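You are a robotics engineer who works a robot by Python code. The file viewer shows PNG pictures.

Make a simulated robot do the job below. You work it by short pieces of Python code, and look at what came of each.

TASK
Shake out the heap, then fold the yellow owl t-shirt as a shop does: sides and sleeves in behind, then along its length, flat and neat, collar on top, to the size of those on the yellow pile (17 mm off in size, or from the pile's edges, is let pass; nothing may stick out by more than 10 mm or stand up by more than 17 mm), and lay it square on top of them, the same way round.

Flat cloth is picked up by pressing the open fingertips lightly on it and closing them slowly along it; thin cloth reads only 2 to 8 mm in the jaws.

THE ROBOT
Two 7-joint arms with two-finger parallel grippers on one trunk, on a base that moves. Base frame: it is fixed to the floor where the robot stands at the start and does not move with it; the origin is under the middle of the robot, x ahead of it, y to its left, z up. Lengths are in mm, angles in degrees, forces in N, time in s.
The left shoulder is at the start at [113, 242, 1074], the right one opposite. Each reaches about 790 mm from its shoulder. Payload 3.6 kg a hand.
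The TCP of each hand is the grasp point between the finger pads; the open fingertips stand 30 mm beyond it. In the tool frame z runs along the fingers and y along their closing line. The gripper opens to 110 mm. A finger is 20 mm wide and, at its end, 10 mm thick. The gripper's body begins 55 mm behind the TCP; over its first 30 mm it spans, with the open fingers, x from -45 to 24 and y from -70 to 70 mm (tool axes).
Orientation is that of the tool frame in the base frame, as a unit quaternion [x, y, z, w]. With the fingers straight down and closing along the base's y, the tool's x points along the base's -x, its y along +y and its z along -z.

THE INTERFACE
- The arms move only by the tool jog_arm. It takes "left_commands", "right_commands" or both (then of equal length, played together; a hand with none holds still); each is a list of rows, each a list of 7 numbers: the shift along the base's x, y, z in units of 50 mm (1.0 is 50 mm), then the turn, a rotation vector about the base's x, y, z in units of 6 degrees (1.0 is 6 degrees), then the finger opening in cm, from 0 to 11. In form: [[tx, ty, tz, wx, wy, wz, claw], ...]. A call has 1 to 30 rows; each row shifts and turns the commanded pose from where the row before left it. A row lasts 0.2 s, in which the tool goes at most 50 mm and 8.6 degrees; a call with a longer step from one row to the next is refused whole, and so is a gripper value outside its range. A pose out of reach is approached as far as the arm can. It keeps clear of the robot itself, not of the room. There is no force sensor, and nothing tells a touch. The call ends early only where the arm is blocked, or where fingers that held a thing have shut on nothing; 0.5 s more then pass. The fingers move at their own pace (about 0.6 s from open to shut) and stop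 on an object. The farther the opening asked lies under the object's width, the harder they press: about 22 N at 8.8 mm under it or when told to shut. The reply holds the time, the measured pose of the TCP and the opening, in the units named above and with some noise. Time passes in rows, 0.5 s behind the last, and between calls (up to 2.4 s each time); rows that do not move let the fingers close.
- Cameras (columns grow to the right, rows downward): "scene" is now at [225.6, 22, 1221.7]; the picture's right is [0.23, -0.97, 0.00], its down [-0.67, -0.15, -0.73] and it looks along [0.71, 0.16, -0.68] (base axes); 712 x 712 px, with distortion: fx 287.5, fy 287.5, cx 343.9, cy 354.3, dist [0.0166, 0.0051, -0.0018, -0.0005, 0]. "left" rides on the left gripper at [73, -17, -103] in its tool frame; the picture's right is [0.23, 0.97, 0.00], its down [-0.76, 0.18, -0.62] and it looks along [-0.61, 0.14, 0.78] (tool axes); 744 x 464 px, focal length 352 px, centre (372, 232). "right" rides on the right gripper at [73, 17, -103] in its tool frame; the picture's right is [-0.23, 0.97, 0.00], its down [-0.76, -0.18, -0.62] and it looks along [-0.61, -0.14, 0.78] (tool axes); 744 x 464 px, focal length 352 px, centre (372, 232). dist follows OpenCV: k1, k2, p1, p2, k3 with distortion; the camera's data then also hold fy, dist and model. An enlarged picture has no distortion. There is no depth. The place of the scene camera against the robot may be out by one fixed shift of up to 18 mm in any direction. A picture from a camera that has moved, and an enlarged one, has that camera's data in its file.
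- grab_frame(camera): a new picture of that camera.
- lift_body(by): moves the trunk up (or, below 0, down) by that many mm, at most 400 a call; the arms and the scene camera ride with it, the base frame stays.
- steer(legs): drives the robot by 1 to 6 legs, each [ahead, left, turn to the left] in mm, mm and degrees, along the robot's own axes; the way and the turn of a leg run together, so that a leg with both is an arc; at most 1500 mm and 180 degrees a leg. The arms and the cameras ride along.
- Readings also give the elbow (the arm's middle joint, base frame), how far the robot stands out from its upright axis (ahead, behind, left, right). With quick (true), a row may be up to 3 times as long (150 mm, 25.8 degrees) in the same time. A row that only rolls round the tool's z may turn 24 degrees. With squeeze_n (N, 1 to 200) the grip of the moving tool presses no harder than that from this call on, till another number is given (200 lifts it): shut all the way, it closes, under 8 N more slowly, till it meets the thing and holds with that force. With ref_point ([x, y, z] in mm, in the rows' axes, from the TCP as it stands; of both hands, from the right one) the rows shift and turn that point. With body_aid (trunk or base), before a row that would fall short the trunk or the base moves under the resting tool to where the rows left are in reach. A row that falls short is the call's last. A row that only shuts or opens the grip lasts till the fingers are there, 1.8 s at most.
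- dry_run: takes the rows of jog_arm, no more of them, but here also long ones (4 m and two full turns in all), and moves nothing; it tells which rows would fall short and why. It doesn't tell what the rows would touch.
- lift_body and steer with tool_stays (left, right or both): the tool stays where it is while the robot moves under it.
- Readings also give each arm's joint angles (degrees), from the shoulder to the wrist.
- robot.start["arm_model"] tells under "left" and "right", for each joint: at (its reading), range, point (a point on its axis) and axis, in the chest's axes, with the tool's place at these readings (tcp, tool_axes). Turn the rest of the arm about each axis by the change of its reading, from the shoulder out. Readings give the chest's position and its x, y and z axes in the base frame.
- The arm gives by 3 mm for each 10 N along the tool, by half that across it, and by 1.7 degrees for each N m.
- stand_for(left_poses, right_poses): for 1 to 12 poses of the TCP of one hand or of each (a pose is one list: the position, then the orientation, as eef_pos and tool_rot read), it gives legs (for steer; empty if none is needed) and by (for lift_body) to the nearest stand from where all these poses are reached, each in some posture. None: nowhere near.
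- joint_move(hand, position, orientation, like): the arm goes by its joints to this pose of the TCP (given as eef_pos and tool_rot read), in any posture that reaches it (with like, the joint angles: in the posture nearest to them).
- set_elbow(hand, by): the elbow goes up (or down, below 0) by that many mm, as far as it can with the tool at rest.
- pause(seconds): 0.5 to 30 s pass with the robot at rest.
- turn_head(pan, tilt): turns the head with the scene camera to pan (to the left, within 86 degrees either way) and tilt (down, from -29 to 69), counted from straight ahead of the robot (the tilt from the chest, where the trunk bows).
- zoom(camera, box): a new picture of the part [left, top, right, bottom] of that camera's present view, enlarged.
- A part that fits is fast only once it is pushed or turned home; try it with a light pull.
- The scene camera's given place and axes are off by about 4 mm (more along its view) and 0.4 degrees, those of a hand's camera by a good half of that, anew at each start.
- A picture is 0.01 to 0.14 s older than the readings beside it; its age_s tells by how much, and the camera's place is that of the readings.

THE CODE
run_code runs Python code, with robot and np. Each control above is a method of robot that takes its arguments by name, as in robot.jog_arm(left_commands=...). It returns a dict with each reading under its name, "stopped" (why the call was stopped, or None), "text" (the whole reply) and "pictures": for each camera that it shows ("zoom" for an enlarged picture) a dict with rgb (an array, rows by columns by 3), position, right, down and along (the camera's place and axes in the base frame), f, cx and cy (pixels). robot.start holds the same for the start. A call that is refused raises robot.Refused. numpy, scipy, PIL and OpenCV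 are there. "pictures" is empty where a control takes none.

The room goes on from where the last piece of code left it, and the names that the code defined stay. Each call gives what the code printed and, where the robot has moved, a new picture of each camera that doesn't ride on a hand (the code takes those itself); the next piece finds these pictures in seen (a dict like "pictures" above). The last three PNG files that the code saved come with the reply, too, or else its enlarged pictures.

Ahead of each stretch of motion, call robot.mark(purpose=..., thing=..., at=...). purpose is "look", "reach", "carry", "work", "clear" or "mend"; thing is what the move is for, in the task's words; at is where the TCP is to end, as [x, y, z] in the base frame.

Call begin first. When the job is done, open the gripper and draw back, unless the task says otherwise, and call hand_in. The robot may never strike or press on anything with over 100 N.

Request:
begin()

```text
The code runs in /workdir/runs/start0.
t: 0.0
left_eef_pos: [360.0, 308.4, 1065.9]
left_tool_rot: [-0.005, 1.0, 0.002, 0.002]
left_width: 110.0
left_joint angles: [17.3, 125.9, 21.8, 128.8, 163.1, -101.2, 74.9]
left_elbow: [132.0, 488.1, 1267.1]
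right_eef_pos: [348.6, -38.0, 1038.0]
right_tool_rot: [0.002, 1.0, 0.001, 0.002]
right_width: 110.0
right_joint angles: [121.8, 19.0, -74.0, 121.1, -108.2, 123.3, -116.2]
right_elbow: [401.9, -317.0, 1169.9]
trunk travel left (down, up): [-193.0, 570.0]
robot x, y, heading: [-1.5, 1.7, 0.1]
stands out: [470.0, 270.0, 570.0, 380.0]
chest position: [94.1, 0.2, 1079.5]
chest axes: [[0.9655, 0.0, -0.2605], [0.0, 1.0, -0.0001], [0.2605, 0.0001, 0.9655]]
head pan, tilt: [13.0, 43.1]
at 0 s; pictures: scene
```

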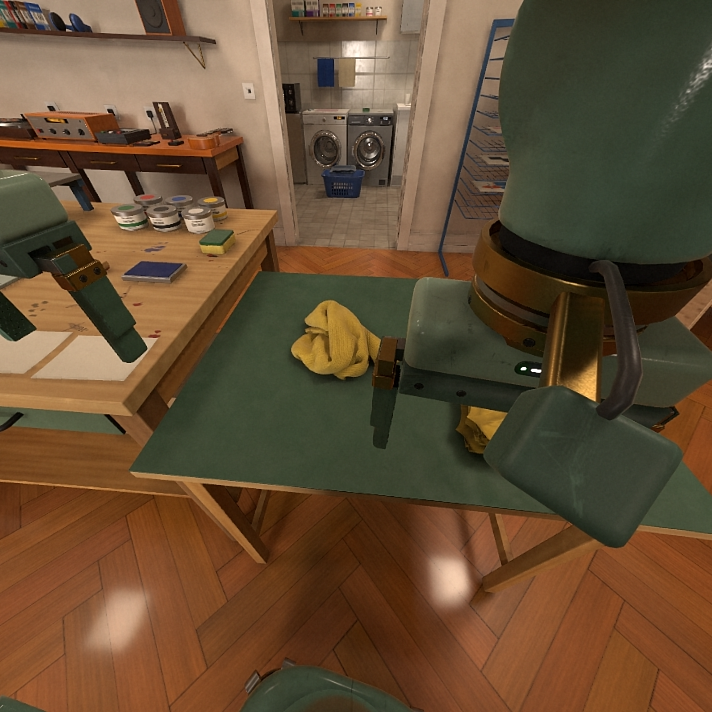

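```python
import numpy as np, json
from PIL import Image
print({k:(v if k not in('pictures',) else list(v)) for k,v in robot.start.items() if k!='text'})
def save(p,name):
    Image.fromarray(p['rgb']).save(name)
for c in ['left','right']:
    r=robot.grab_frame(camera=c)
    p=r['pictures'][c]
    print(c,{k:v for k,v in p.items() if k!='rgb'})
    save(p,c+'.png')
print({k:v for k,v in robot.start['pictures']['scene'].items() if k!='rgb'})
print([m for m in dir(robot) if not m.startswith('_')])
```

```text
{'stopped': None, 't': 0.0, 'left_eef_pos': [360.0, 308.4, 1065.9], 'left_tool_rot': [-0.005, 1.0, 0.002, 0.002], 'left_width': 110.0, 'left_joint angles': [17.3, 125.9, 21.8, 128.8, 163.1, -101.2, 74.9], 'left_elbow': [132.0, 488.1, 1267.1], 'right_eef_pos': [348.6, -38.0, 1038.0], 'right_tool_rot': [0.002, 1.0, 0.001, 0.002], 'right_width': 110.0, 'right_joint angles': [121.8, 19.0, -74.0, 121.1, -108.2, 123.3, -116.2], 'right_elbow': [401.9, -317.0, 1169.9], 'trunk travel left (down, up)': [-193.0, 570.0], 'robot x, y, heading': [-1.5, 1.7, 0.1], 'stands out': [470.0, 270.0, 570.0, 380.0], 'chest position': [94.1, 0.2, 1079.5], 'chest axes': [[0.9655, 0.0, -0.2605], [0.0, 1.0, -0.0001], [0.2605, 0.0001, 0.9655]], 'head pan, tilt': [13.0, 43.1], 'pictures': ['scene', 'right', 'left'], 'arm_model': {'left': {'at': [17.3, 125.91, 21.82, 128.8, 163.14, -101.15, 74.87], 'range': [[-66.0, 170.0], [-23.0, 147.0], [-147.0, 147.0], [2.0, 144.0], [-164.0, 164.0], [-164.0, 164.0], [-172.0, 172.0]], 'point': [[19.3, 173.5, 0.2], [19.3, 241.6, 0.2], [3.0, 317.4, 52.6], [-11.9, 487.9, 191.3], [65.9, 439.9, 222.5], [208.9, 307.2, 239.9], [223.5, 307.5, 186.9]], 'axis': [[0.0, -1.0, -0.0001], [0.9546, 0.0, 0.2979], [0.1747, -0.8099, -0.5599], [0.5788, 0.5445, -0.607], [-0.7302,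 0.6774, -0.0887], [-0.9361, -0.2367, 0.2603], [-0.2651, -0.0044, 0.9642]], 'slides': [False, False, False, False, False, False, False], 'tcp': [259.3, 308.1, 56.7], 'tool_axes': [[-0.9642, -0.0102, -0.2651], [-0.011, 0.9999, 0.0015], [0.2651, 0.0044, -0.9642]]}, 'right': {'at': [121.78, 18.99, -74.03, 121.1, -108.18, 123.25, -116.18], 'range': [[-66.0, 170.0], [-23.0, 147.0], [-147.0, 147.0], [2.0, 144.0], [-164.0, 164.0], [-164.0, 164.0], [-172.0, 172.0]], 'point': [[19.4, -173.8, 0.1], [19.4, -241.8, 0.1], [94.6, -272.3, 46.8], [273.6, -316.9, 167.3], [266.8, -224.1, 193.4], [205.7, -38.7, 209.9], [220.3, -38.6, 156.9]], 'axis': [[0.0, -1.0, -0.0001], [0.5272, 0.0001, -0.8498], [0.8035, -0.3254, 0.4984], [-0.5829, -0.2602, 0.7698], [-0.3116, 0.9465, 0.084], [-0.6157, 0.3867, -0.6866], [0.2646, 0.0026, -0.9644]], 'slides': [False, False, False, False, False, False, False], 'tcp': [256.0, -38.2, 26.7], 'tool_axes': [[-0.9644, 0.0043, -0.2646], [0.0035, 1.0, 0.0037], [0.2646, 0.0026, -0.9644]]}}}
left {'position': array([ 287. ,  289.1, 1169.5]), 'right': array([-0.2357,  0.9719,  0.0026]), 'down': array([0.7569, 0.1819, 0.6277]), 'along': array([ 0.6095,  0.1499, -0.7785]), 'f': 351.8, 'cx': 372.0, 'cy': 232.0, 'age_s': 0.037}
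right {'position': array([ 276.7,  -21.2, 1140.9]), 'right': array([0.2327, 0.9726, 0.003 ]), 'down': array([ 0.7577, -0.1832,  0.6264]), 'along': array([ 0.6097, -0.1435, -0.7795]), 'f': 351.8, 'cx': 372.0, 'cy': 232.0, 'age_s': 0.045}
{'position': array([ 225.6,   22. , 1221.7]), 'right': array([ 0.2258, -0.9742,  0.    ]), 'down': array([-0.6657, -0.1543, -0.7301]), 'along': array([ 0.7112,  0.1648, -0.6834]), 'f': 287.5, 'cx': 343.9, 'cy': 354.3, 'fy': 287.5, 'dist': array([ 0.0166,  0.0051, -0.0018, -0.0005,  0.    ]), 'model': 'radial', 'age_s': 0.026}
['Refused', 'start']
at 0 s; pictures: left.png, right.png
```

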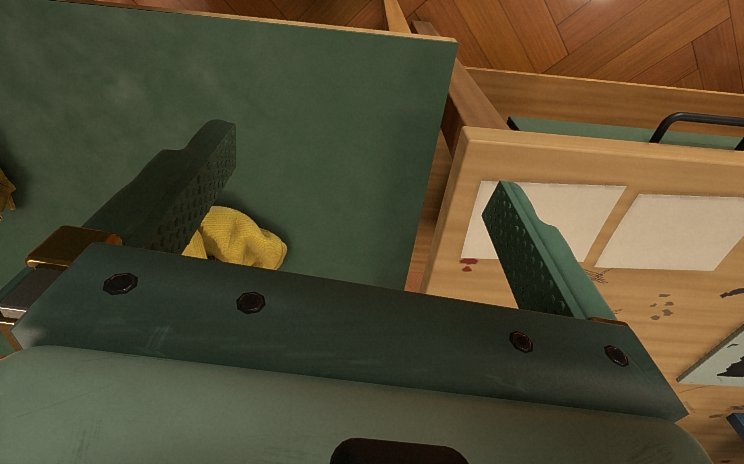

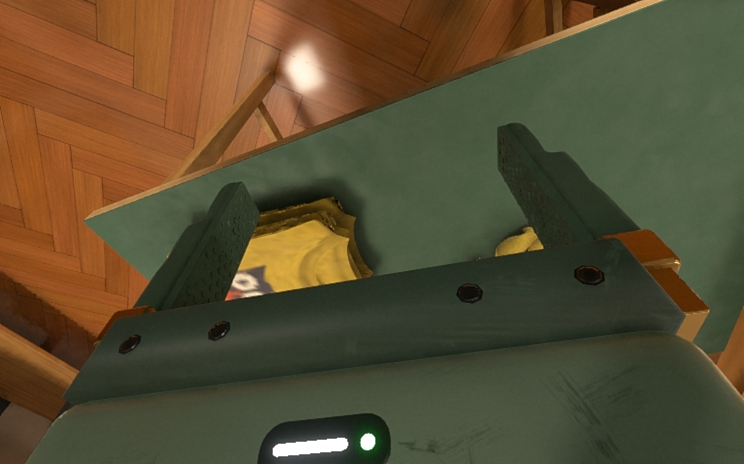

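```python
import cv2
from scipy.spatial.transform import Rotation as Rot
def ray(p,u,v):
    x=(u-p['cx'])/p['f']; y=(v-p['cy'])/p.get('fy',p['f'])
    if p.get('dist') is not None:
        K=np.array([[p['f'],0,p['cx']],[0,p.get('fy',p['f']),p['cy']],[0,0,1.]])
        q=cv2.undistortPoints(np.array([[[u,v]]],float),K,np.array(p['dist'],float))[0,0]
        x,y=q
    d=np.array(p['along'])+x*np.array(p['right'])+y*np.array(p['down'])
    return np.array(p['position'],float),d/np.linalg.norm(d)
def onz(p,u,v,z):
    o,d=ray(p,u,v); return o+d*(z-o[2])/d[2]
def proj(p,P):
    P=np.atleast_2d(np.array(P,float))-np.array(p['position'])
    z=P@np.array(p['along']); x=P@np.array(p['right'])/z; y=P@np.array(p['down'])/z
    if p.get('dist') is not None:
        k1,k2,p1,p2,k3=p['dist']; r2=x*x+y*y; f=1+k1*r2+k2*r2**2+k3*r2**3
        x,y=x*f+2*p1*x*y+p2*(r2+2*x*x), y*f+p1*(r2+2*y*y)+2*p2*x*y
    return np.stack([p['cx']+p['f']*x,p['cy']+p.get('fy',p['f'])*y],1)
def tri(obs):
    A=np.zeros((3,3));b=np.zeros(3);R=[]
    for p,u,v in obs:
        o,d=ray(p,u,v);M=np.eye(3)-np.outer(d,d);A+=M;b+=M@o;R.append((o,M))
    X=np.linalg.solve(A,b)
    return X.round(1),[round(float(np.linalg.norm(M@(X-o))),1) for o,M in R]
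S0=robot.start['pictures']['scene'];L0=robot.start['pictures']['left'];R0=robot.start['pictures']['right']
print(tri([(S0,131,471),(L0,457,41)]))
print(tri([(S0,128,402),(L0,464,127)]))
for z in (740,760,780):
    print(z,onz(S0,131,471,z),onz(S0,260,272,z),onz(S0,400,498,z),onz(S0,711,533,z),onz(R0,85,218,z),onz(S0,335,340,z+30))
r=robot.zoom(camera='scene',box=[260,270,420,430]);print(list(r['pictures']))
Z=r['pictures']['zoom'];print(Z['rgb'].shape,{k:v for k,v in Z.items() if k!='rgb'})
```

```text
(array([342.2, 384.7, 788.6]), [7.2, 7.2])
(array([397.9, 392.7, 876.7]), [13.1, 13.1])
740 [363.07403691 423.63577729 740.        ] [1071.67252509  520.186636    740.        ] [420.17342135 -24.80652628 740.        ] [ 479.00387419 -459.17578641  740.        ] [ 470.32906187 -483.10667832  740.        ] [740.27068946 163.43632351 770.        ]
760 [357.36616741 406.96001324 760.        ] [1036.54391703  499.50211717  760.        ] [412.09480722 -22.86313719 760.        ] [ 468.48264213 -439.19755156  760.        ] [ 460.66934314 -460.06319225  760.        ] [717.48252522 157.17392264 790.        ]
780 [351.65829791 390.28424918 780.        ] [1001.41530897  478.81759834  780.        ] [404.01619309 -20.9197481  780.        ] [ 457.96141007 -419.21931671  780.        ] [ 451.00962442 -437.01970618  780.        ] [694.69436097 150.91152178 810.        ]
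['zoom']
(712, 712, 3) {'position': array([ 225.6,   22. , 1221.7]), 'right': array([ 0.2258, -0.9742,  0.    ]), 'down': array([-0.6657, -0.1543, -0.7301]), 'along': array([ 0.7112,  0.1648, -0.6834]), 'f': 1280.8, 'cx': 373.1, 'cy': 374.5, 'age_s': 0.026}
at 0 s; pictures: 004_zoom.png
```

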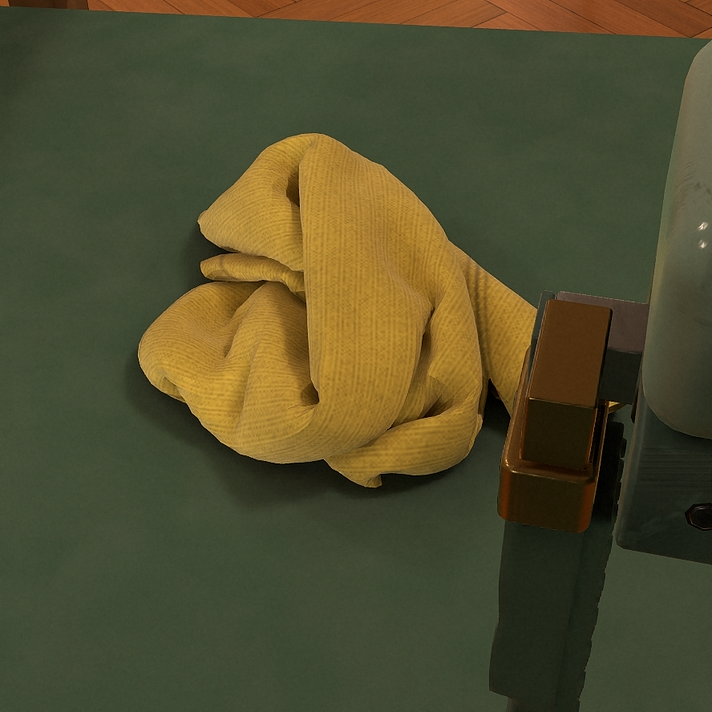

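```python
ST=dict(robot.start)
def upd(r):
    global ST
    for k,v in r.items():
        if k not in('pictures','text'): ST[k]=v
    if r.get('stopped'): print('STOPPED:',r['stopped'])
    return r
def pose(h): return np.array(ST[h+'_eef_pos'],float),Rot.from_quat(ST[h+'_tool_rot'])
GRIP={'left':110.,'right':110.}
def show():
    for h in('left','right'):
        p,R=pose(h);M=R.as_matrix()
        print(h,p,'z',M[:,2].round(2),'y',M[:,1].round(2),'w',ST[h+'_width'],'elb',ST[h+'_elbow'],'q',ST[h+'_joint angles'])
    print('t',ST['t'],'base',ST['robot x, y, heading'],'chest',ST['chest position'],'head',ST['head pan, tilt'])
DOWN=Rot.from_quat([0,1,0,0])
def ori(yaw=0,pitch=0,roll=0):
    # yaw about z; pitch>0: fingers point toward +x (before yaw); roll>0 fingers point toward +y
    return Rot.from_euler('z',yaw,degrees=True)*Rot.from_euler('y',-pitch,degrees=True)*Rot.from_euler('x',roll,degrees=True)*DOWN
def seg(p0,R0,p1,R1,n,g0,g1,ease=False):
    out=[];rv=(R1*R0.inv()).as_rotvec()
    for i in range(1,n+1):
        s=i/n
        if ease: s=0.5*s+0.5*(1-np.cos(np.pi*s))/2
        out.append((p0+(p1-p0)*s,Rot.from_rotvec(rv*s)*R0,g0+(g1-g0)*s))
    return out
def torows(h,traj,start=None):
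    p,R=start or pose(h);rows=[]
    for q,Q,g in traj:
        rows.append(list((np.array(q)-p)/50)+list(np.degrees((Q*R.inv()).as_rotvec())/6)+[float(np.clip(g,0,110))/10]);p,R=np.array(q,float),Q
    return [[float(x) for x in r] for r in rows]
def plan(L=None,R=None,v=40,w=7.5,ease=False):
    # L,R: lists of waypoints (pos,rot,grip[,nmin]); None entries keep the value
    hs={h:W for h,W in(('left',L),('right',R)) if W}
    cur={h:(*pose(h),GRIP[h]) for h in hs};T={h:[] for h in hs}
    for k in range(max(len(W) for W in hs.values())):
        n=1;nx={}
        for h,W in hs.items():
            wp=W[k] if k<len(W) and W[k] is not None else (None,None,None)
            p0,R0,g0=cur[h]
            p1=p0 if wp[0] is None else np.array(wp[0],float);R1=R0 if wp[1] is None else wp[1];g1=g0 if wp[2] is None else wp[2]
            nx[h]=(p1,R1,g1);e=1.29 if ease else 1
            n=max(n,int(np.ceil(e*np.linalg.norm(p1-p0)/v-1e-6)),int(np.ceil(e*np.degrees((R1*R0.inv()).magnitude())/w-1e-6)),wp[3] if len(wp)>3 else 1)
        for h in hs:
            T[h]+=seg(cur[h][0],cur[h][1],nx[h][0],nx[h][1],n,cur[h][2],nx[h][2],ease);cur[h]=nx[h]
    return T
def play(T,dry=False,**kw):
    rows={h:torows(h,t) for h,t in T.items()}
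    n=len(next(iter(rows.values())))
    if dry:
        if n>30:
            k=int(np.ceil(n/30));rows={h:torows(h,t[::-1][::k][::-1]) for h,t in T.items()}
        r=robot.dry_run(**{h+'_commands':x for h,x in rows.items()});print(r['text']);return r
    for i in range(0,n,30):
        r=upd(robot.jog_arm(**{h+'_commands':x[i:i+30] for h,x in rows.items()},**kw))
        for h in T: GRIP[h]=T[h][min(i+30,n)-1][2]
        if r.get('stopped'): print(r['text']);break
    for h in T:
        e=pose(h)[0]-T[h][-1][0]
        if np.linalg.norm(e)>3: print(h,'off target by',e.round(1))
    return r
def go(L=None,R=None,v=40,w=7.5,ease=False,dry=False,**kw):
    return play(plan(L,R,v,w,ease),dry,**kw)
def grab(c,name=None):
    r=robot.grab_frame(camera=c);p=r['pictures'][c]
    if name: save(p,name)
    return p
def zoom(c,box,name=None):
    p=robot.zoom(camera=c,box=[int(b) for b in box])['pictures']['zoom']
    if name: save(p,name)
    return p
go(R=[([330,-340,1060],ori(0),110)],dry=True)
robot.mark(purpose='look',thing='yellow pile and heap',at=[330,-340,1060])
r=go(R=[([330,-340,1060],ori(0),110)],ease=True);print(r['text']);
r=upd(robot.turn_head(pan=-5,tilt=43));show()
R1=grab('right','right.png')
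```

```text
right hand would fall short: row 8 (row 8: joint 1, 7 at its end (1 is at the shoulder); short by 17.0 mm and 0.0 degrees; another posture of the arm reaches the last pose; with body_aid the robot looks for a place from which the rows are in reach)
right off target by [ 1.2 16.8 -1.4]
t: 3.0
left_eef_pos: [360.2, 308.3, 1065.7]
left_tool_rot: [-0.005, 1.0, 0.002, 0.002]
left_width: 110.0
left_joint angles: [17.5, 126.0, 21.8, 128.7, 163.4, -101.3, 74.9]
left_elbow: [132.0, 488.1, 1267.1]
right_eef_pos: [331.2, -323.2, 1058.6]
right_tool_rot: [-0.001, 1.0, 0.002, 0.001]
right_width: 110.0
right_joint angles: [170.1, 77.5, -118.3, 133.6, -106.1, 135.1, -172.7]
right_elbow: [165.0, -540.9, 1152.0]
right hand out of reach, approached as far as the arm can: row 10 (row 10: joint 1, 7 at its end (1 is at the shoulder); short by 16.0 mm and 0.0 degrees)
right joints allow a turn about the tool's z of: [350.0, 0.0]
trunk travel left (down, up): [-193.0, 570.0]
robot x, y, heading: [-1.5, 1.7, 0.1]
stands out: [410.0, 270.0, 570.0, 610.0]
chest position: [94.9, 0.1, 1078.6]
chest axes: [[0.9651, 0.0, -0.2617], [0.0, 1.0, -0.0001], [0.2617, 0.0001, 0.9651]]
head pan, tilt: [13.0, 43.1]
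left [ 359.9  308.2 1065.8] z [ 0.  0. -1.] y [-0.01  1.    0.  ] w 110.0 elb [132.0, 488.1, 1267.1] q [17.5, 126.0, 21.8, 128.8, 163.3, -101.3, 74.9]
right [ 331.1 -323.2 1058.4] z [ 0.  0. -1.] y [-0.  1.  0.] w 110.0 elb [165.0, -540.9, 1152.0] q [169.9, 77.5, -118.1, 133.6, -106.2, 135.0, -172.7]
t 4.2 base [-1.5, 1.7, 0.1] chest [94.5, 0.0, 1078.7] head [-5.0, 43.1]
at 4 s; pictures: scene, right.png
```

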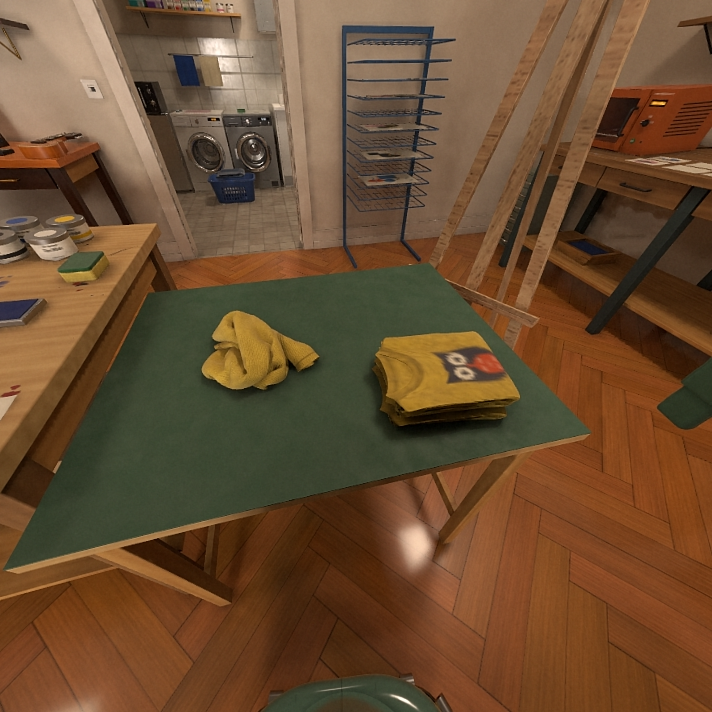

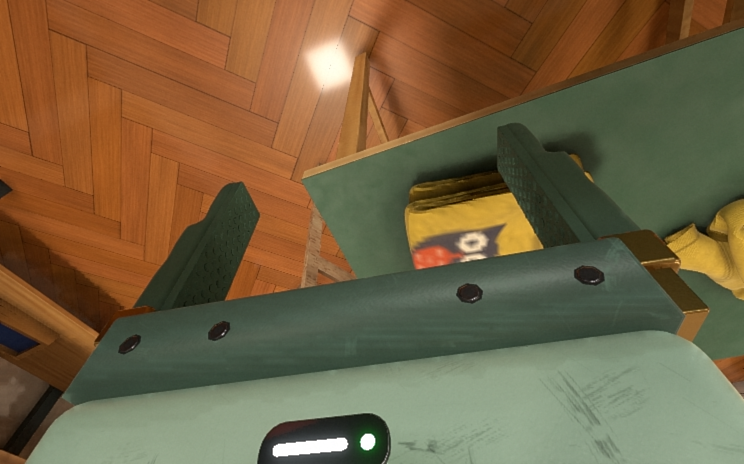

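```python
S1=seen['scene'];print({k:v for k,v in S1.items() if k!='rgb'})
print(tri([(R0,85,218),(R1,303,176)]))
print(tri([(R0,85,218),(R1,303,176),(S1,590,433)]))
print(tri([(S1,4,569),(L0,457,41)]))
for z in (750,770,790):
    print(z,[onz(S1,*q,z).round()[:2] for q in[(4,569),(149,293),(429,263),(590,433)]],onz(L0,457,41,z).round(),onz(R0,85,218,z).round(),onz(R1,303,176,z).round())
Zp=zoom('scene',[365,300,535,470],'pile.png')
Zh=zoom('scene',[190,285,330,425],'heap.png')
```

```text
{'position': array([ 228.1,   -8.5, 1220.9]), 'right': array([-0.0879, -0.9961,  0.    ]), 'down': array([-0.6806,  0.06  , -0.7301]), 'along': array([ 0.7273, -0.0642, -0.6833]), 'f': 287.5, 'cx': 343.9, 'cy': 354.3, 'fy': 287.5, 'dist': array([ 0.0166,  0.0051, -0.0018, -0.0005,  0.    ]), 'model': 'radial', 'age_s': 0.046}
(array([ 451.7, -438.6,  778.6]), [0.0, 0.0])
(array([ 451.1, -436.6,  787.2]), [5.4, 3.3, 8.1])
(array([341.1, 383.8, 793.5]), [6.7, 6.7])
750 [array([360., 423.]), array([1054.,  517.]), array([1181., -401.]), array([ 478., -483.])] [340. 396. 750.] [ 465. -472.  750.] [ 466. -448.  750.]
770 [array([354., 404.]), array([1019.,  494.]), array([1141., -384.]), array([ 468., -463.])] [338. 391. 770.] [ 456. -449.  770.] [ 456. -442.  770.]
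790 [array([349., 386.]), array([984., 472.]), array([1100., -367.]), array([ 457., -443.])] [335. 386. 790.] [ 446. -425.  790.] [ 446. -435.  790.]
at 4 s; pictures: pile.png, heap.png
```

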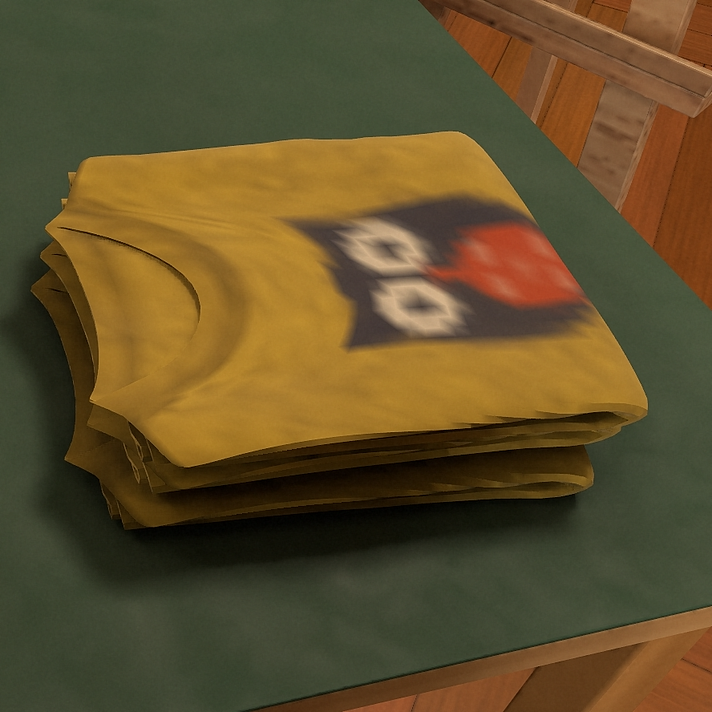

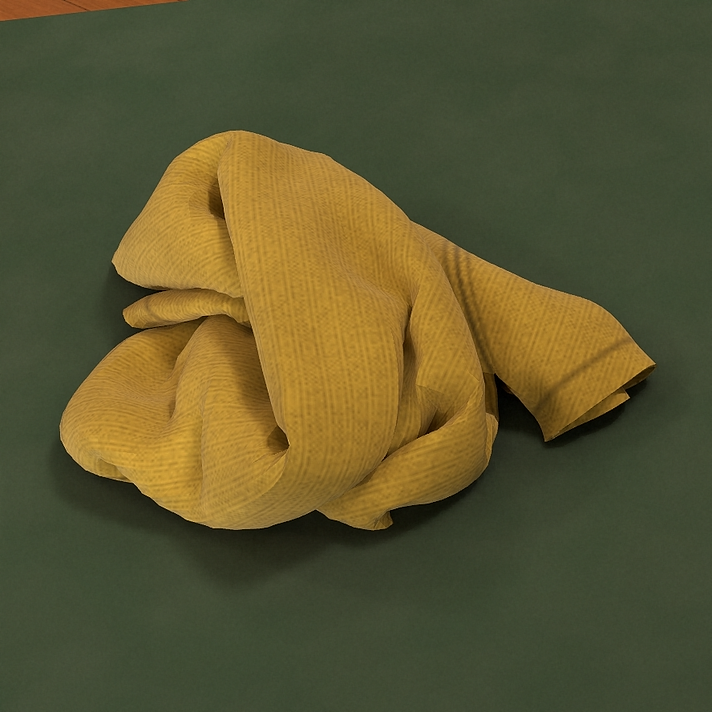

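```python
from scipy.optimize import least_squares
ZT=778.
SH=np.array([-8.,3.,-13.])
def fix(p):
    q=dict(p);q['position']=np.array(p['position'],float)+SH;return q
def topview(p,z,x0,x1,y0,y1,s=1.0,name=None,grid=50,ang=0):
    # picture up = +x, left = +y (in a frame turned by ang about the origin)
    H=int((x1-x0)*s);W=int((y1-y0)*s)
    X,Y=np.meshgrid(x1-(np.arange(H)+.5)/s,y1-(np.arange(W)+.5)/s,indexing='ij')
    c,sn=np.cos(np.radians(ang)),np.sin(np.radians(ang))
    P=np.stack([c*X.ravel()-sn*Y.ravel(),sn*X.ravel()+c*Y.ravel(),np.full(X.size,z)],1)
    uv=proj(p,P).astype(np.float32)
    im=cv2.remap(p['rgb'],uv[:,0].reshape(H,W),uv[:,1].reshape(H,W),cv2.INTER_CUBIC)
    if grid:
        ov=im.copy()
        for x in range(int(np.ceil(x0/grid))*grid,int(x1)+1,grid):
            r=int((x1-x)*s);cv2.line(ov,(0,r),(W,r),(255,255,255),1)
        for y in range(int(np.ceil(y0/grid))*grid,int(y1)+1,grid):
            r=int((y1-y)*s);cv2.line(ov,(r,0),(r,H),(255,255,255),1)
        im=cv2.addWeighted(ov,.25,im,.75,0)
        for x in range(int(np.ceil(x0/grid))*grid,int(x1)+1,grid):
            cv2.putText(im,str(x),(2,int((x1-x)*s)-2),0,.4,(255,255,255),1,cv2.LINE_AA)
        for y in range(int(np.ceil(y0/grid))*grid,int(y1)+1,grid):
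            cv2.putText(im,str(y),(int((y1-y)*s)+2,12),0,.4,(255,255,255),1,cv2.LINE_AA)
    if name: Image.fromarray(im).save(name)
    return im
F1=fix(S1)
print([onz(F1,*q,ZT).round()[:2] for q in[(4,569),(149,293),(429,263),(590,433)]])
topview(F1,ZT,300,1150,-480,520,1.0,'top.png')
Fp=fix(Zp)
for z in (778,800,815,825):
    print(z,[onz(Fp,*q,z).round()[:2] for q in[(190,467),(648,412),(462,133),(86,158),(46,228),(90,401)]])
print('bottom',[onz(Fp,*q,781).round()[:2] for q in[(128,529),(590,492),(65,460),(32,290)]])
AM=robot.start['arm_model']
def chest():
    return np.array(ST['chest position']),np.array(ST['chest axes']).T
def fk(h,q,pts=False,ch=None):
    m=AM[h];R=np.eye(3);t=np.zeros(3);P=[]
    for i in range(7):
        a=np.array(m['axis'][i]);a/=np.linalg.norm(a);p=np.array(m['point'][i])
        P.append(R@p+t)
        Ri=Rot.from_rotvec(a*np.radians(q[i]-m['at'][i])).as_matrix()
        t=R@(p-Ri@p)+t;R=R@Ri
    c,C=ch or chest()
    pos=C@(R@np.array(m['tcp'])+t)+c;M=C@R@np.array(m['tool_axes']).T
    if pts: return pos,M,np.array([C@p+c for p in P])
    return pos,M
for h in('left','right'):
    p,M,P=fk(h,ST[h+'_joint angles'],True);print(p.round(1),pose(h)[0],M.round(2),P.round())
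```

```text
[array([340., 388.]), array([974., 474.]), array([1090., -363.]), array([ 449., -439.])]
778 [array([ 517., -151.]), array([ 528., -363.]), array([ 728., -364.]), array([ 725., -146.]), array([ 671., -114.]), array([ 556., -115.])]
800 [array([ 502., -144.]), array([ 512., -345.]), array([ 702., -345.]), array([ 699., -139.]), array([ 648., -109.]), array([ 539., -109.])]
815 [array([ 491., -138.]), array([ 501., -332.]), array([ 685., -333.]), array([ 682., -134.]), array([ 632., -105.]), array([ 527., -106.])]
825 [array([ 484., -135.]), array([ 494., -324.]), array([ 673., -325.]), array([ 670., -131.]), array([ 622., -103.]), array([ 519., -103.])]
bottom [array([ 487., -117.]), array([ 487., -314.]), array([523., -97.]), array([624., -99.])]
[ 359.1  308.2 1066.5] [ 359.9  308.2 1065.8] [[-1.   -0.01  0.  ]
 [-0.01  1.    0.01]
 [-0.    0.01 -1.  ]] [[ 113.  174. 1074.]
 [ 113.  242. 1074.]
 [ 111.  317. 1129.]
 [ 132.  488. 1267.]
 [ 216.  440. 1277.]
 [ 358.  307. 1257.]
 [ 359.  307. 1202.]]
[ 330.8 -323.5 1059.2] [ 331.1 -323.2 1058.4] [[-1. -0.  0.]
 [-0.  1.  0.]
 [-0.  0. -1.]] [[ 113. -174. 1074.]
 [ 113. -242. 1074.]
 [ 122. -333. 1092.]
 [ 165. -541. 1152.]
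 [ 230. -483. 1193.]
 [ 330. -324. 1249.]
 [ 330. -324. 1194.]]
at 4 s; pictures: top.png
```

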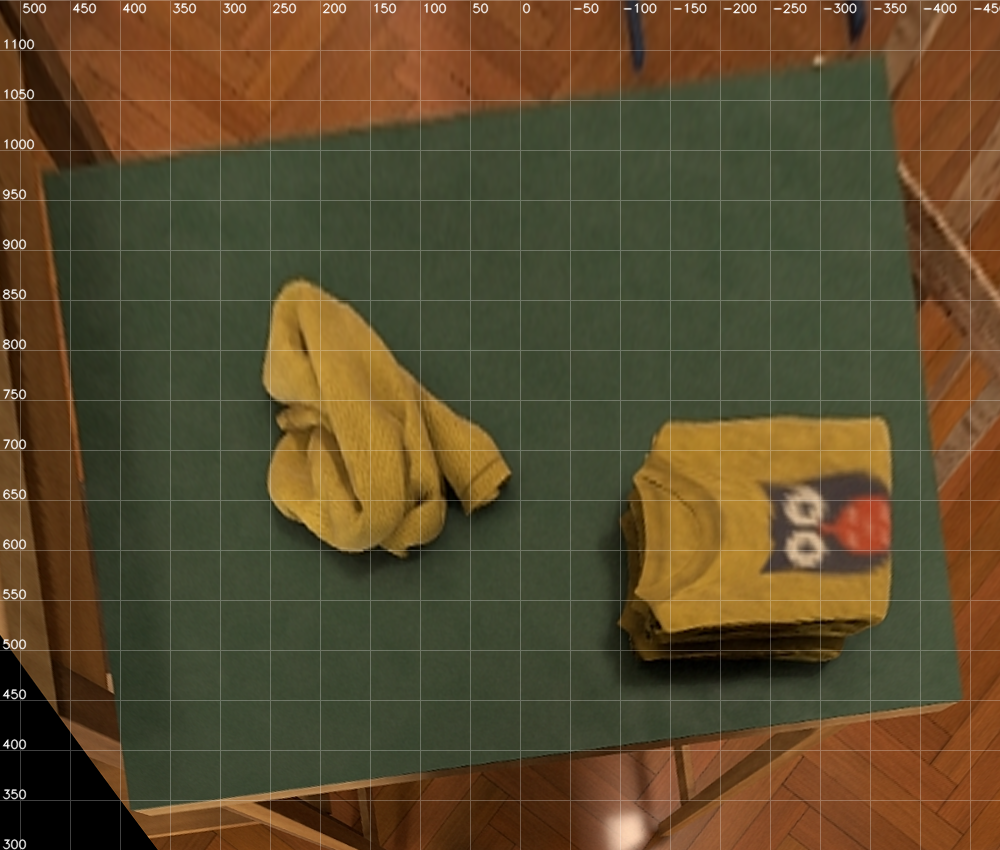

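```python
F0=fix(S0)
print('feet',onz(F1,228,603,0).round(),onz(F1,441,545,0).round(),onz(F1,100,552,750).round())
print('base front',[onz(F1,350,675,z).round() for z in(200,300,400)])
print('neigh',tri([(F0,128,408),(L0,464,127)]),tri([(F0,124,381),(L0,481,181)]))
print([onz(F1,157,224,z).round() for z in(840,860,880)])
def ik(h,p,R,q0,ch=None,wq=0.003):
    lo,hi=np.array(AM[h]['range']).T;q0=np.clip(np.array(q0,float),lo+1,hi-1);Rm=R.as_matrix()
    def f(q):
        a,M=fk(h,q,ch=ch)
        return np.r_[a-p,200*Rot.from_matrix(M@Rm.T).as_rotvec(),wq*(q-q0)]
    s=least_squares(f,q0,bounds=(lo,hi),max_nfev=60)
    return s.x,np.linalg.norm(s.fun[:6])
def iks(h,p,R,n=25,ch=None,seed=0):
    rng=np.random.default_rng(seed);lo,hi=np.array(AM[h]['range']).T;out=[]
    for i in range(n):
        q,e=ik(h,np.array(p,float),R,lo+(hi-lo)*rng.uniform(.1,.9,7),ch)
        if e<1.5: out.append((np.minimum(q-lo,hi-q).min(),q,fk(h,q,True,ch)[2][3]))
    out.sort(key=lambda a:-a[0]);return out
for yaw in (-90,-45,0,45,90):
    print('yaw',yaw)
    for m,q,e in iks('right',[550,-50,800],ori(yaw),14)[:6]: print(round(m),q.round(),e.round())
Zp2=zoom('scene',[370,365,450,445],'pile_a.png');Zp3=zoom('scene',[450,360,530,440],'pile_b.png')
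Zs=zoom('scene',[262,315,327,380],'sleeve.png')
```

```text
feet [388. 348.   0.] [ 479. -378.    0.] [353. 307. 750.]
base front [array([208., -19., 200.]), array([209., -18., 300.]), array([210., -16., 400.])]
neigh (array([399.3, 405.7, 845.8]), [4.2, 4.2]) (array([442.6, 443.2, 854.3]), [0.7, 0.7])
[array([1338.,  557.,  840.]), array([1277.,  527.,  860.]), array([1216.,  496.,  880.])]
yaw -90
38 [  98.   17.  -96.   84. -126.   98.  -52.] [ 418. -304. 1035.]
38 [ 106.   15. -107.   84. -113.   88.  -47.] [ 422. -297. 1070.]
32 [ 112.   13. -115.   84. -103.   80.  -45.] [ 422. -287. 1096.]
31 [  94.   17.  -90.   84. -133.  104.  -55.] [ 415. -305. 1015.]
9 [  80.   14.  -69.   84.  108. -125. -163.] [ 397. -293.  951.]
0 [ 67.   7. -50.  84. 164. 149. -97.] [ 371. -258.  896.]
yaw -45
39 [ 102.   16. -101.   84. -119.   93.  -94.] [ 420. -301. 1052.]
37 [ 108.   15. -110.   84. -109.   85.  -91.] [ 422. -294. 1080.]
30 [ 113.   12. -117.   84. -100.   77.  -89.] [ 422. -284. 1104.]
29 [ 113.   12. -118.   84.  123.  -77.  134.] [ 422. -283. 1105.]
26 [  93.   17.  -89.   84.  112. -105.  146.] [ 414. -305. 1012.]
25 [  91.   17.  -85.   84. -139.  109. -103.] [ 411. -304. 1000.]
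yaw 0
40 [  92.   17.  -86.   84.  111. -107.  101.] [ 412. -304. 1005.]
34 [ 110.   14. -113.   84.  121.  -82.   92.] [ 422. -290. 1089.]
34 [ 104.   16. -104.   84. -116.   90. -138.] [ 421. -299. 1062.]
34 [ 104.   16. -104.   84. -116.   90. -138.] [ 421. -299. 1062.]
33 [ 103.   16. -102.   84. -118.   92. -139.] [ 421. -300. 1056.]
32 [  75.   12.  -62.   84.  107. -132.  109.] [ 389. -283.  931.]
yaw 45
33 [  76.   13.  -64.   84.  107. -131.   64.] [ 391. -285.  934.]
20 [  69.    8.  -53.   84.  106. -144.   68.] [ 376. -265.  904.]
0 [  78.   14.  -67.   84. -164.  128.  151.] [ 394. -289.  943.]
yaw 90
35 [  78.   13.  -66.   84.  107. -129.   18.] [ 393. -288.  941.]
34 [  77.   13.  -64.   84.  107. -130.   18.] [ 392. -286.  937.]
10 [ 125.    4. -137.   84.  -75.   59.  135.] [ 414. -241. 1160.]
2 [  79.   14.  -68.   84. -162.  126.  108.] [ 396. -291.  947.]
0 [  62.    2.  -40.   84.  108. -164.   31.] [ 356. -232.  876.]
at 4 s; pictures: pile_a.png, pile_b.png, sleeve.png
```

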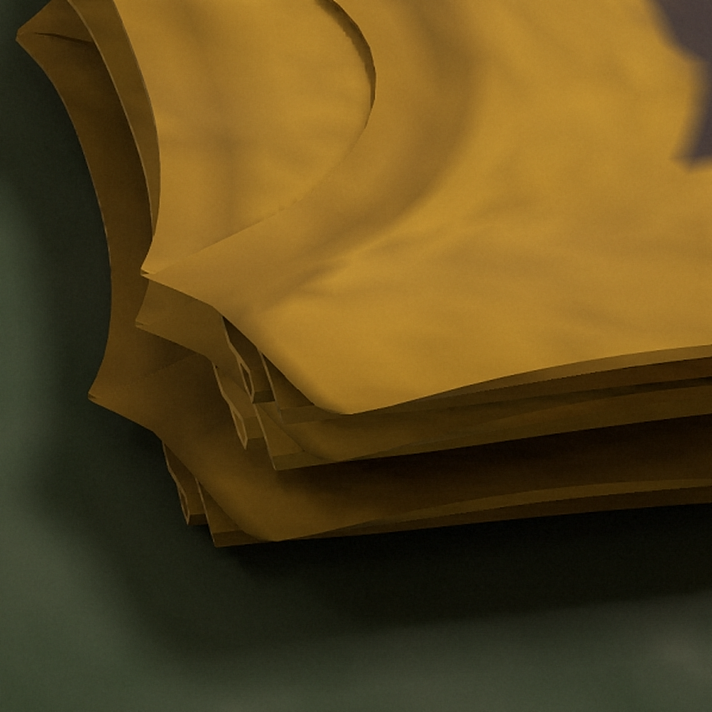

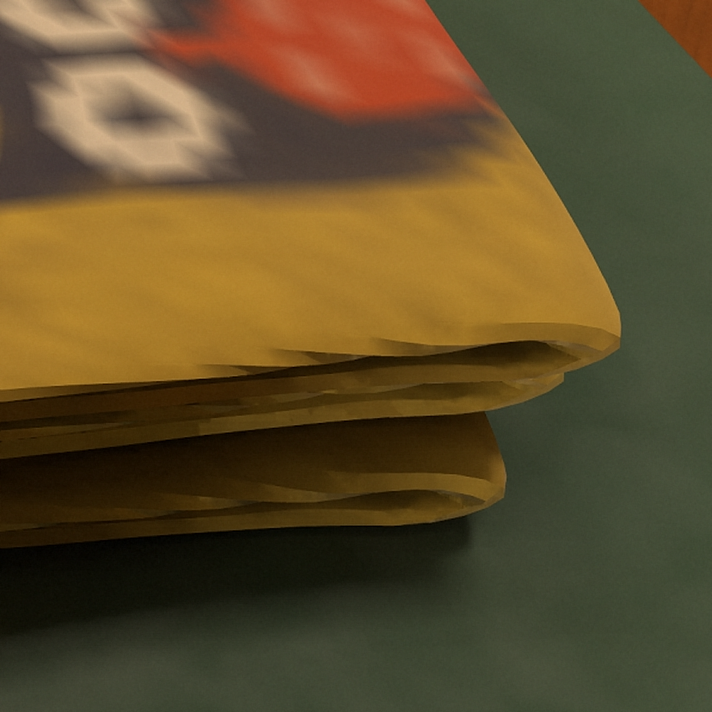

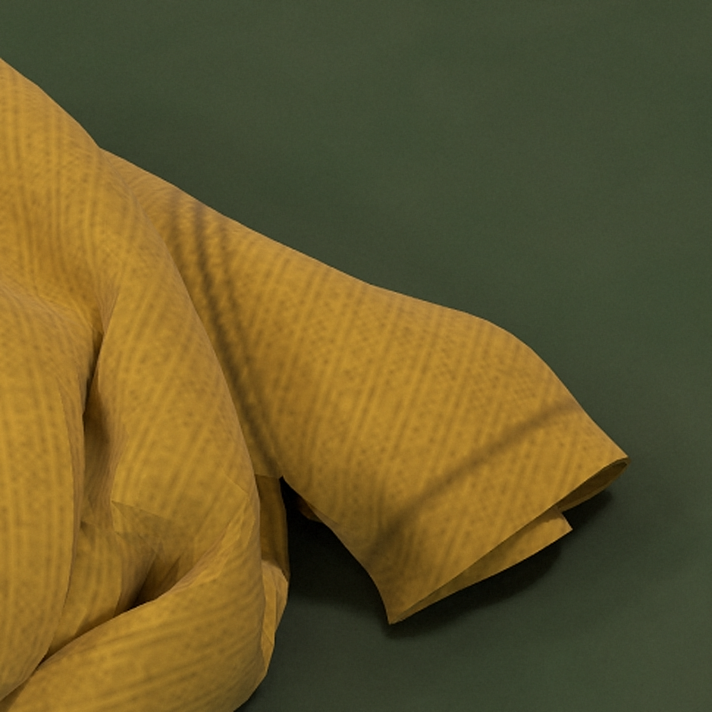

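```python
robot.mark(purpose='reach',thing='heap (yellow owl t-shirt)',at=[431,-223,1058])
r=upd(robot.steer(legs=[[100,100,0]]));print(r['text']);print(list(r['pictures']))
S2=grab('scene');F2=fix(S2)
topview(F2,ZT,300,1150,-480,520,1.0,'top.png')
for yaw in (-90,0,90,180):
    print('yaw',yaw)
    for m,q,e in iks('left',[650,200,800],ori(yaw),14)[:6]: print(round(m),q.round(),e.round())
```

```text
t: 6.3
left_eef_pos: [462.3, 407.0, 1065.8]
left_tool_rot: [-0.004, 1.0, 0.002, 0.002]
left_width: 110.0
left_joint angles: [17.5, 126.0, 21.8, 128.8, 163.3, -101.3, 74.9]
left_elbow: [235.2, 586.9, 1267.0]
right_eef_pos: [431.7, -224.5, 1058.5]
right_tool_rot: [0.001, 1.0, 0.001, 0.001]
right_width: 110.0
right_joint angles: [169.9, 77.5, -118.2, 133.6, -106.2, 135.0, -172.7]
right_elbow: [264.9, -440.8, 1151.9]
trunk travel left (down, up): [-192.0, 571.0]
robot x, y, heading: [101.0, 102.5, -0.4]
stands out: [410.0, 320.0, 570.0, 610.0]
chest position: [196.1, 99.7, 1078.6]
chest axes: [[0.9652, -0.0032, -0.2615], [0.0033, 1.0, -0.0002], [0.2615, -0.0006, 0.9652]]
head pan, tilt: [-5.0, 43.1]
[]
yaw -90
34 [  75.   21.  -63.   90.  109. -130.   16.] [483. 430. 936.]
33 [  75.   21.  -63.   90.  109. -131.   16.] [482. 429. 934.]
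10 [  64.   14.  -46.   90.  110. -154.   25.] [462. 394. 887.]
10 [ 126.   12. -137.   90.  -80.   59.  134.] [ 512.  387. 1163.]
1 [  77.   22.  -65.   90. -163.  128.  104.] [485. 433. 941.]
yaw 0
49 [  92.   26.  -87.   90.  112. -106.   99.] [ 503.  448. 1009.]
33 [  75.   21.  -63.   90.  109. -131.  106.] [482. 429. 935.]
33 [ 106.   24. -107.   90. -115.   88. -139.] [ 512.  442. 1071.]
32 [ 104.   24. -104.   90. -117.   90. -140.] [ 512.  443. 1063.]
31 [ 103.   25. -102.   90. -120.   92. -141.] [ 510.  445. 1054.]
28 [ 115.   21. -119.   90. -102.   76. -136.] [ 515.  427. 1109.]
yaw 90
40 [ 106.   24. -107.   90. -115.   88.  -49.] [ 512.  442. 1070.]
34 [  95.   26.  -92.   90. -130.  101.  -56.] [ 506.  449. 1024.]
32 [ 112.   22. -115.   90. -106.   80.  -47.] [ 514.  432. 1098.]
29 [  92.   26.  -87.   90. -135.  106.  -58.] [ 503.  449. 1009.]
6 [  80.   23.  -70.   90.  109. -123. -166.] [490. 439. 957.]
0 [  65.   14.  -47.   90.  164.  151. -102.] [463. 398. 890.]
yaw 180
32 [  74.   21.  -61.   90.  109. -132.  -73.] [481. 427. 931.]
31 [  93.   26.  -89.   90. -133.  104.   33.] [ 504.  449. 1014.]
29 [ 114.   21. -118.   90. -103.   77.   44.] [ 515.  428. 1106.]
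22 [  88.   25.  -81.   90. -142.  112.   28.] [499. 447. 990.]
20 [  86.   25.  -79.   90. -144.  113.   26.] [497. 446. 984.]
16 [  84.   24.  -76.   90. -148.  117.   24.] [495. 444. 975.]
at 6 s; pictures: scene, top.png
```

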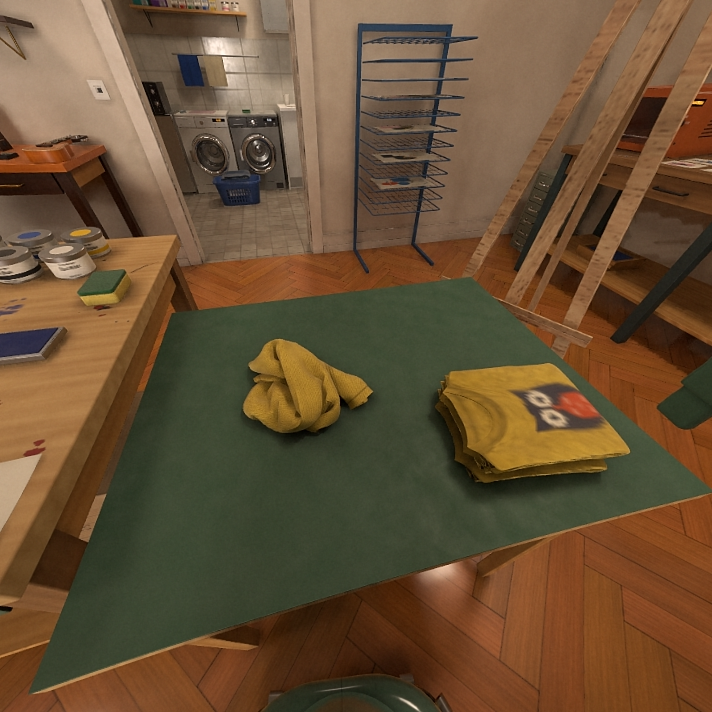

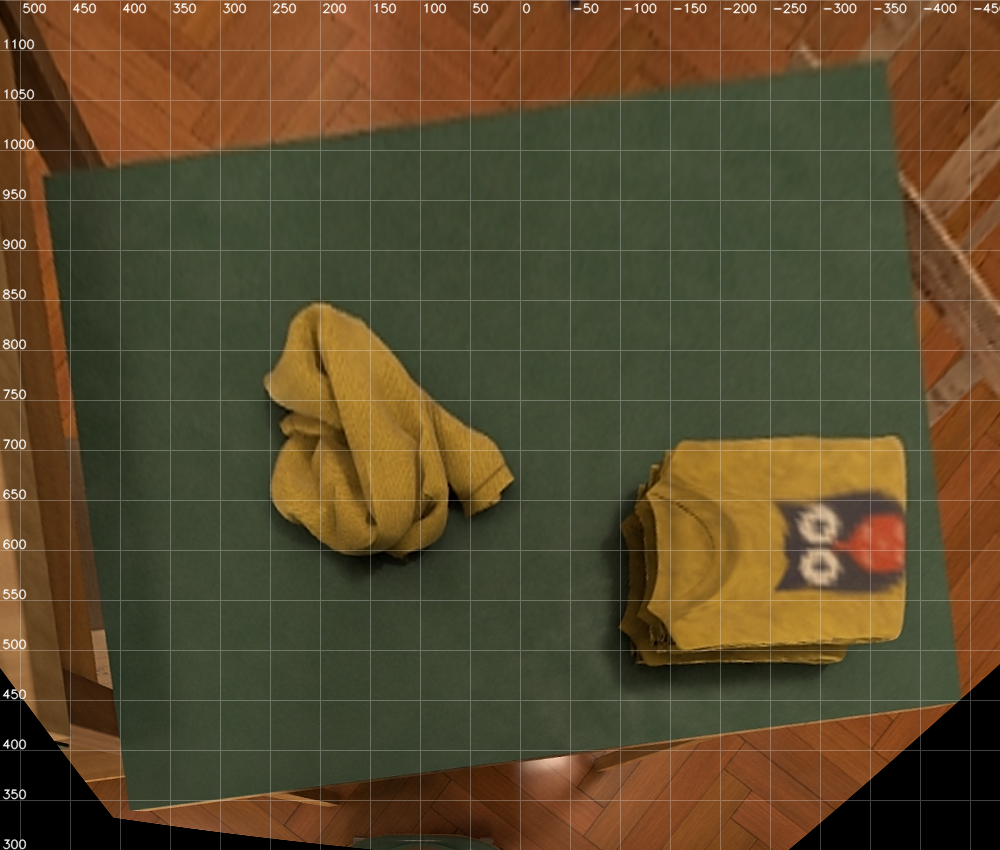

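```python
Zh2=zoom('scene',[235,315,385,465],'heap.png')
Zp4=zoom('scene',[425,315,640,530],'pile.png')
```

```text
at 6 s; pictures: heap.png, pile.png
```

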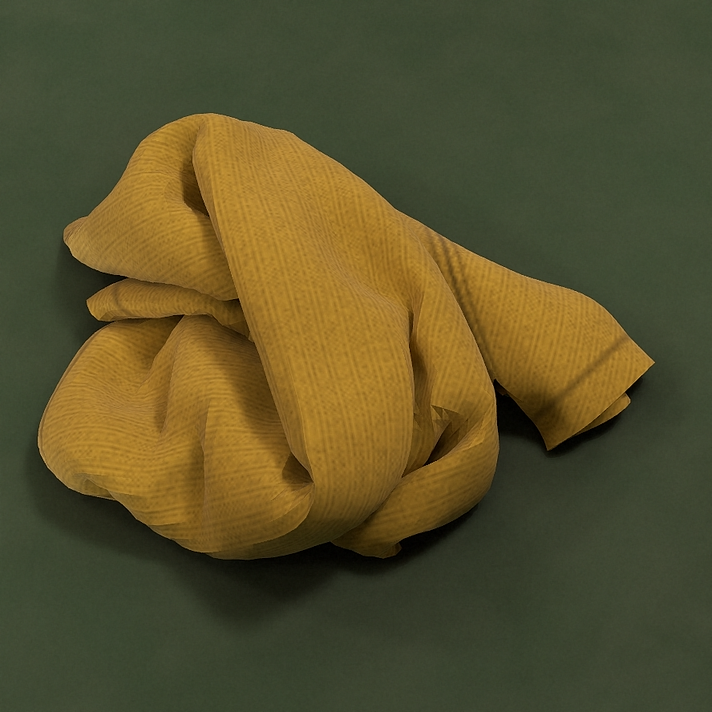

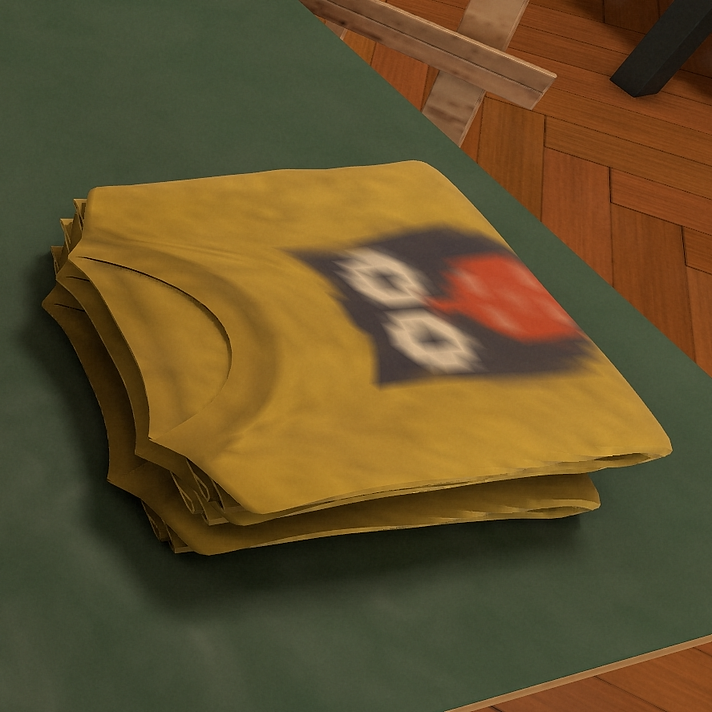

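```python
A,B=fix(Zh),fix(Zh2)
for n,a,b in[('cuff r',(656,365),(655,362)),('cuff n',(545,441),(548,450)),('seam far',(455,246),(441,237)),('stitch far',(630,338),(627,336)),('heap top',(290,445),(312,482))]:
    print(n,tri([(A,*a),(B,*b)]))
A,B=fix(Zp),fix(Zp4)
for n,a,b in[('neck near',(90,401),(149,437)),('neck far',(46,228),(68,256)),('sh near',(190,467),(262,514)),('fold near',(648,412),(672,451)),('fold far',(462,133),(422,162)),('sh far',(86,158),(92,188)),('bot neck near',(65,460),(107,480)),('bot neck far',(32,290),(42,304)),('mid neck near',(88,425),(135,453)),('bot hem',(128,529),(175,553))]:
    print(n,tri([(A,*a),(B,*b)]))
go(R=[([640,20,930],ori(-125),80),([668,42,860],None,80),([668,42,812],None,80)],dry=True)
```

```text
cuff r (array([660.5,   7.5, 790.5]), [0.4, 0.4])
cuff n (array([628.2,  53.1, 782.8]), [0.6, 0.6])
seam far (array([705. ,  88.2, 823.2]), [0.6, 0.6])
stitch far (array([667.9,  17.8, 799.2]), [0.9, 0.9])
heap top (array([588.1, 136.2, 830.8]), [0.7, 0.7])
neck near (array([ 515.7, -101.8,  829.2]), [0.3, 0.3])
neck far (array([ 616.2, -101. ,  829.7]), [0.4, 0.4])
sh near (array([ 476.8, -131.1,  834.5]), [0.9, 0.9])
fold near (array([ 486.4, -315. ,  835.3]), [0.4, 0.4])
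fold far (array([ 657.6, -313.7,  837. ]), [0.7, 0.7])
sh far (array([ 655.2, -126.3,  836.7]), [0.8, 0.8])
bot neck near (array([518.4, -95.8, 786.6]), [0.5, 0.5])
bot neck far (array([618.6, -97.8, 786.6]), [0.4, 0.4])
mid neck near (array([ 520.1, -103.9,  807.4]), [0.6, 0.6])
bot hem (array([ 485.3, -115.9,  781.8]), [1.1, 1.1])
every row is in reach
at 6 s; pictures: scene
```

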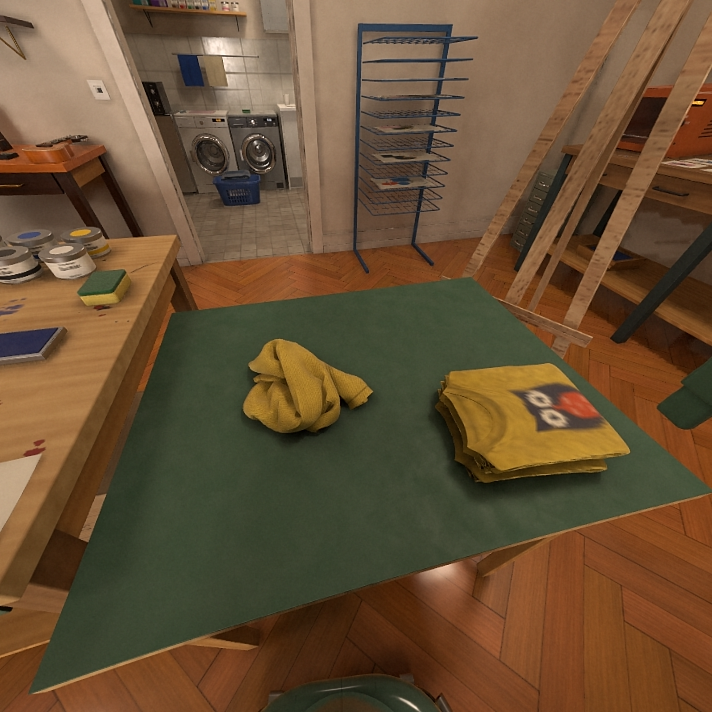

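```python
robot.mark(purpose='reach',thing='sleeve of the heaped t-shirt',at=[663,39,810])
r=go(R=[([663,39,890],ori(-130),74)],ease=True);show()
P=grab('right','right.png')
```

```text
left [ 462.1  406.7 1066. ] z [ 0.  0. -1.] y [-0.01  1.    0.  ] w 110.0 elb [235.2, 586.9, 1267.0] q [17.2, 125.9, 21.8, 128.8, 163.1, -101.1, 74.8]
right [663.   39.  889.9] z [-0.01 -0.   -1.  ] y [ 0.77 -0.64 -0.  ] w 75.0 elb [518.0, -209.9, 1103.2] q [111.0, 17.6, -97.5, 83.9, -115.6, 102.7, -16.7]
t 11.5 base [100.8, 102.3, -0.4] chest [195.3, 99.2, 1079.7] head [-5.1, 43.1]
at 12 s; pictures: scene, right.png
```

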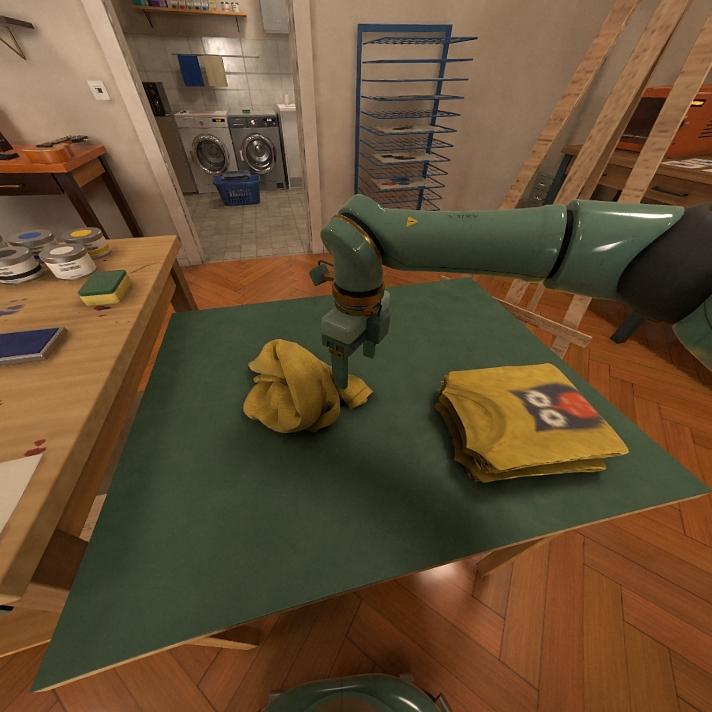

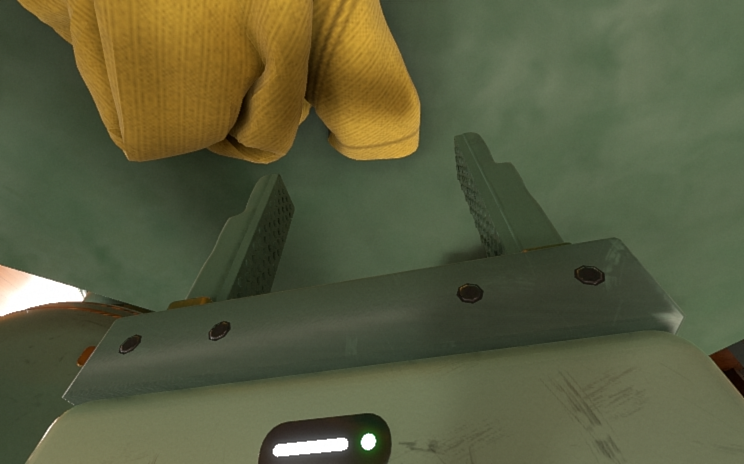

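```python
def tips(p,R,g):
    M=R.as_matrix();out=[]
    for s in(1,-1):
        out.append([p+M@np.array([a,s*(g/2+b),30]) for a,b in((-10,0),(10,0),(10,10),(-10,10))])
    return np.array(out)
def draw(p,polys=(),pts=(),name='ov.png',k=1):
    im=cv2.resize(p['rgb'],None,fx=k,fy=k,interpolation=cv2.INTER_CUBIC) if k!=1 else p['rgb'].copy()
    for P in polys: cv2.polylines(im,[np.round((proj(p,P)+.5)*k-.5).astype(np.int32)],True,(255,0,0),1,cv2.LINE_AA)
    for P in pts: cv2.circle(im,tuple(int(a) for a in np.round((proj(p,P)[0]+.5)*k-.5)),3,(0,255,255),1,cv2.LINE_AA)
    Image.fromarray(im).save(name)
p,R=pose('right')
draw(P,list(tips(np.array([663,39,810.]),R,75))+list(tips(p,R,75)),[[660.5,7.5,790.5],[628.2,53.1,782.8],[705,88.2,823.2],[588.1,136.2,830.8]],'ov.png',1.5)
Z=fix(zoom('scene',[300,310,400,410]))
draw(Z,list(tips(p,R,75)),[],'ov2.png')
```

```text
at 12 s; pictures: ov.png, ov2.png
```

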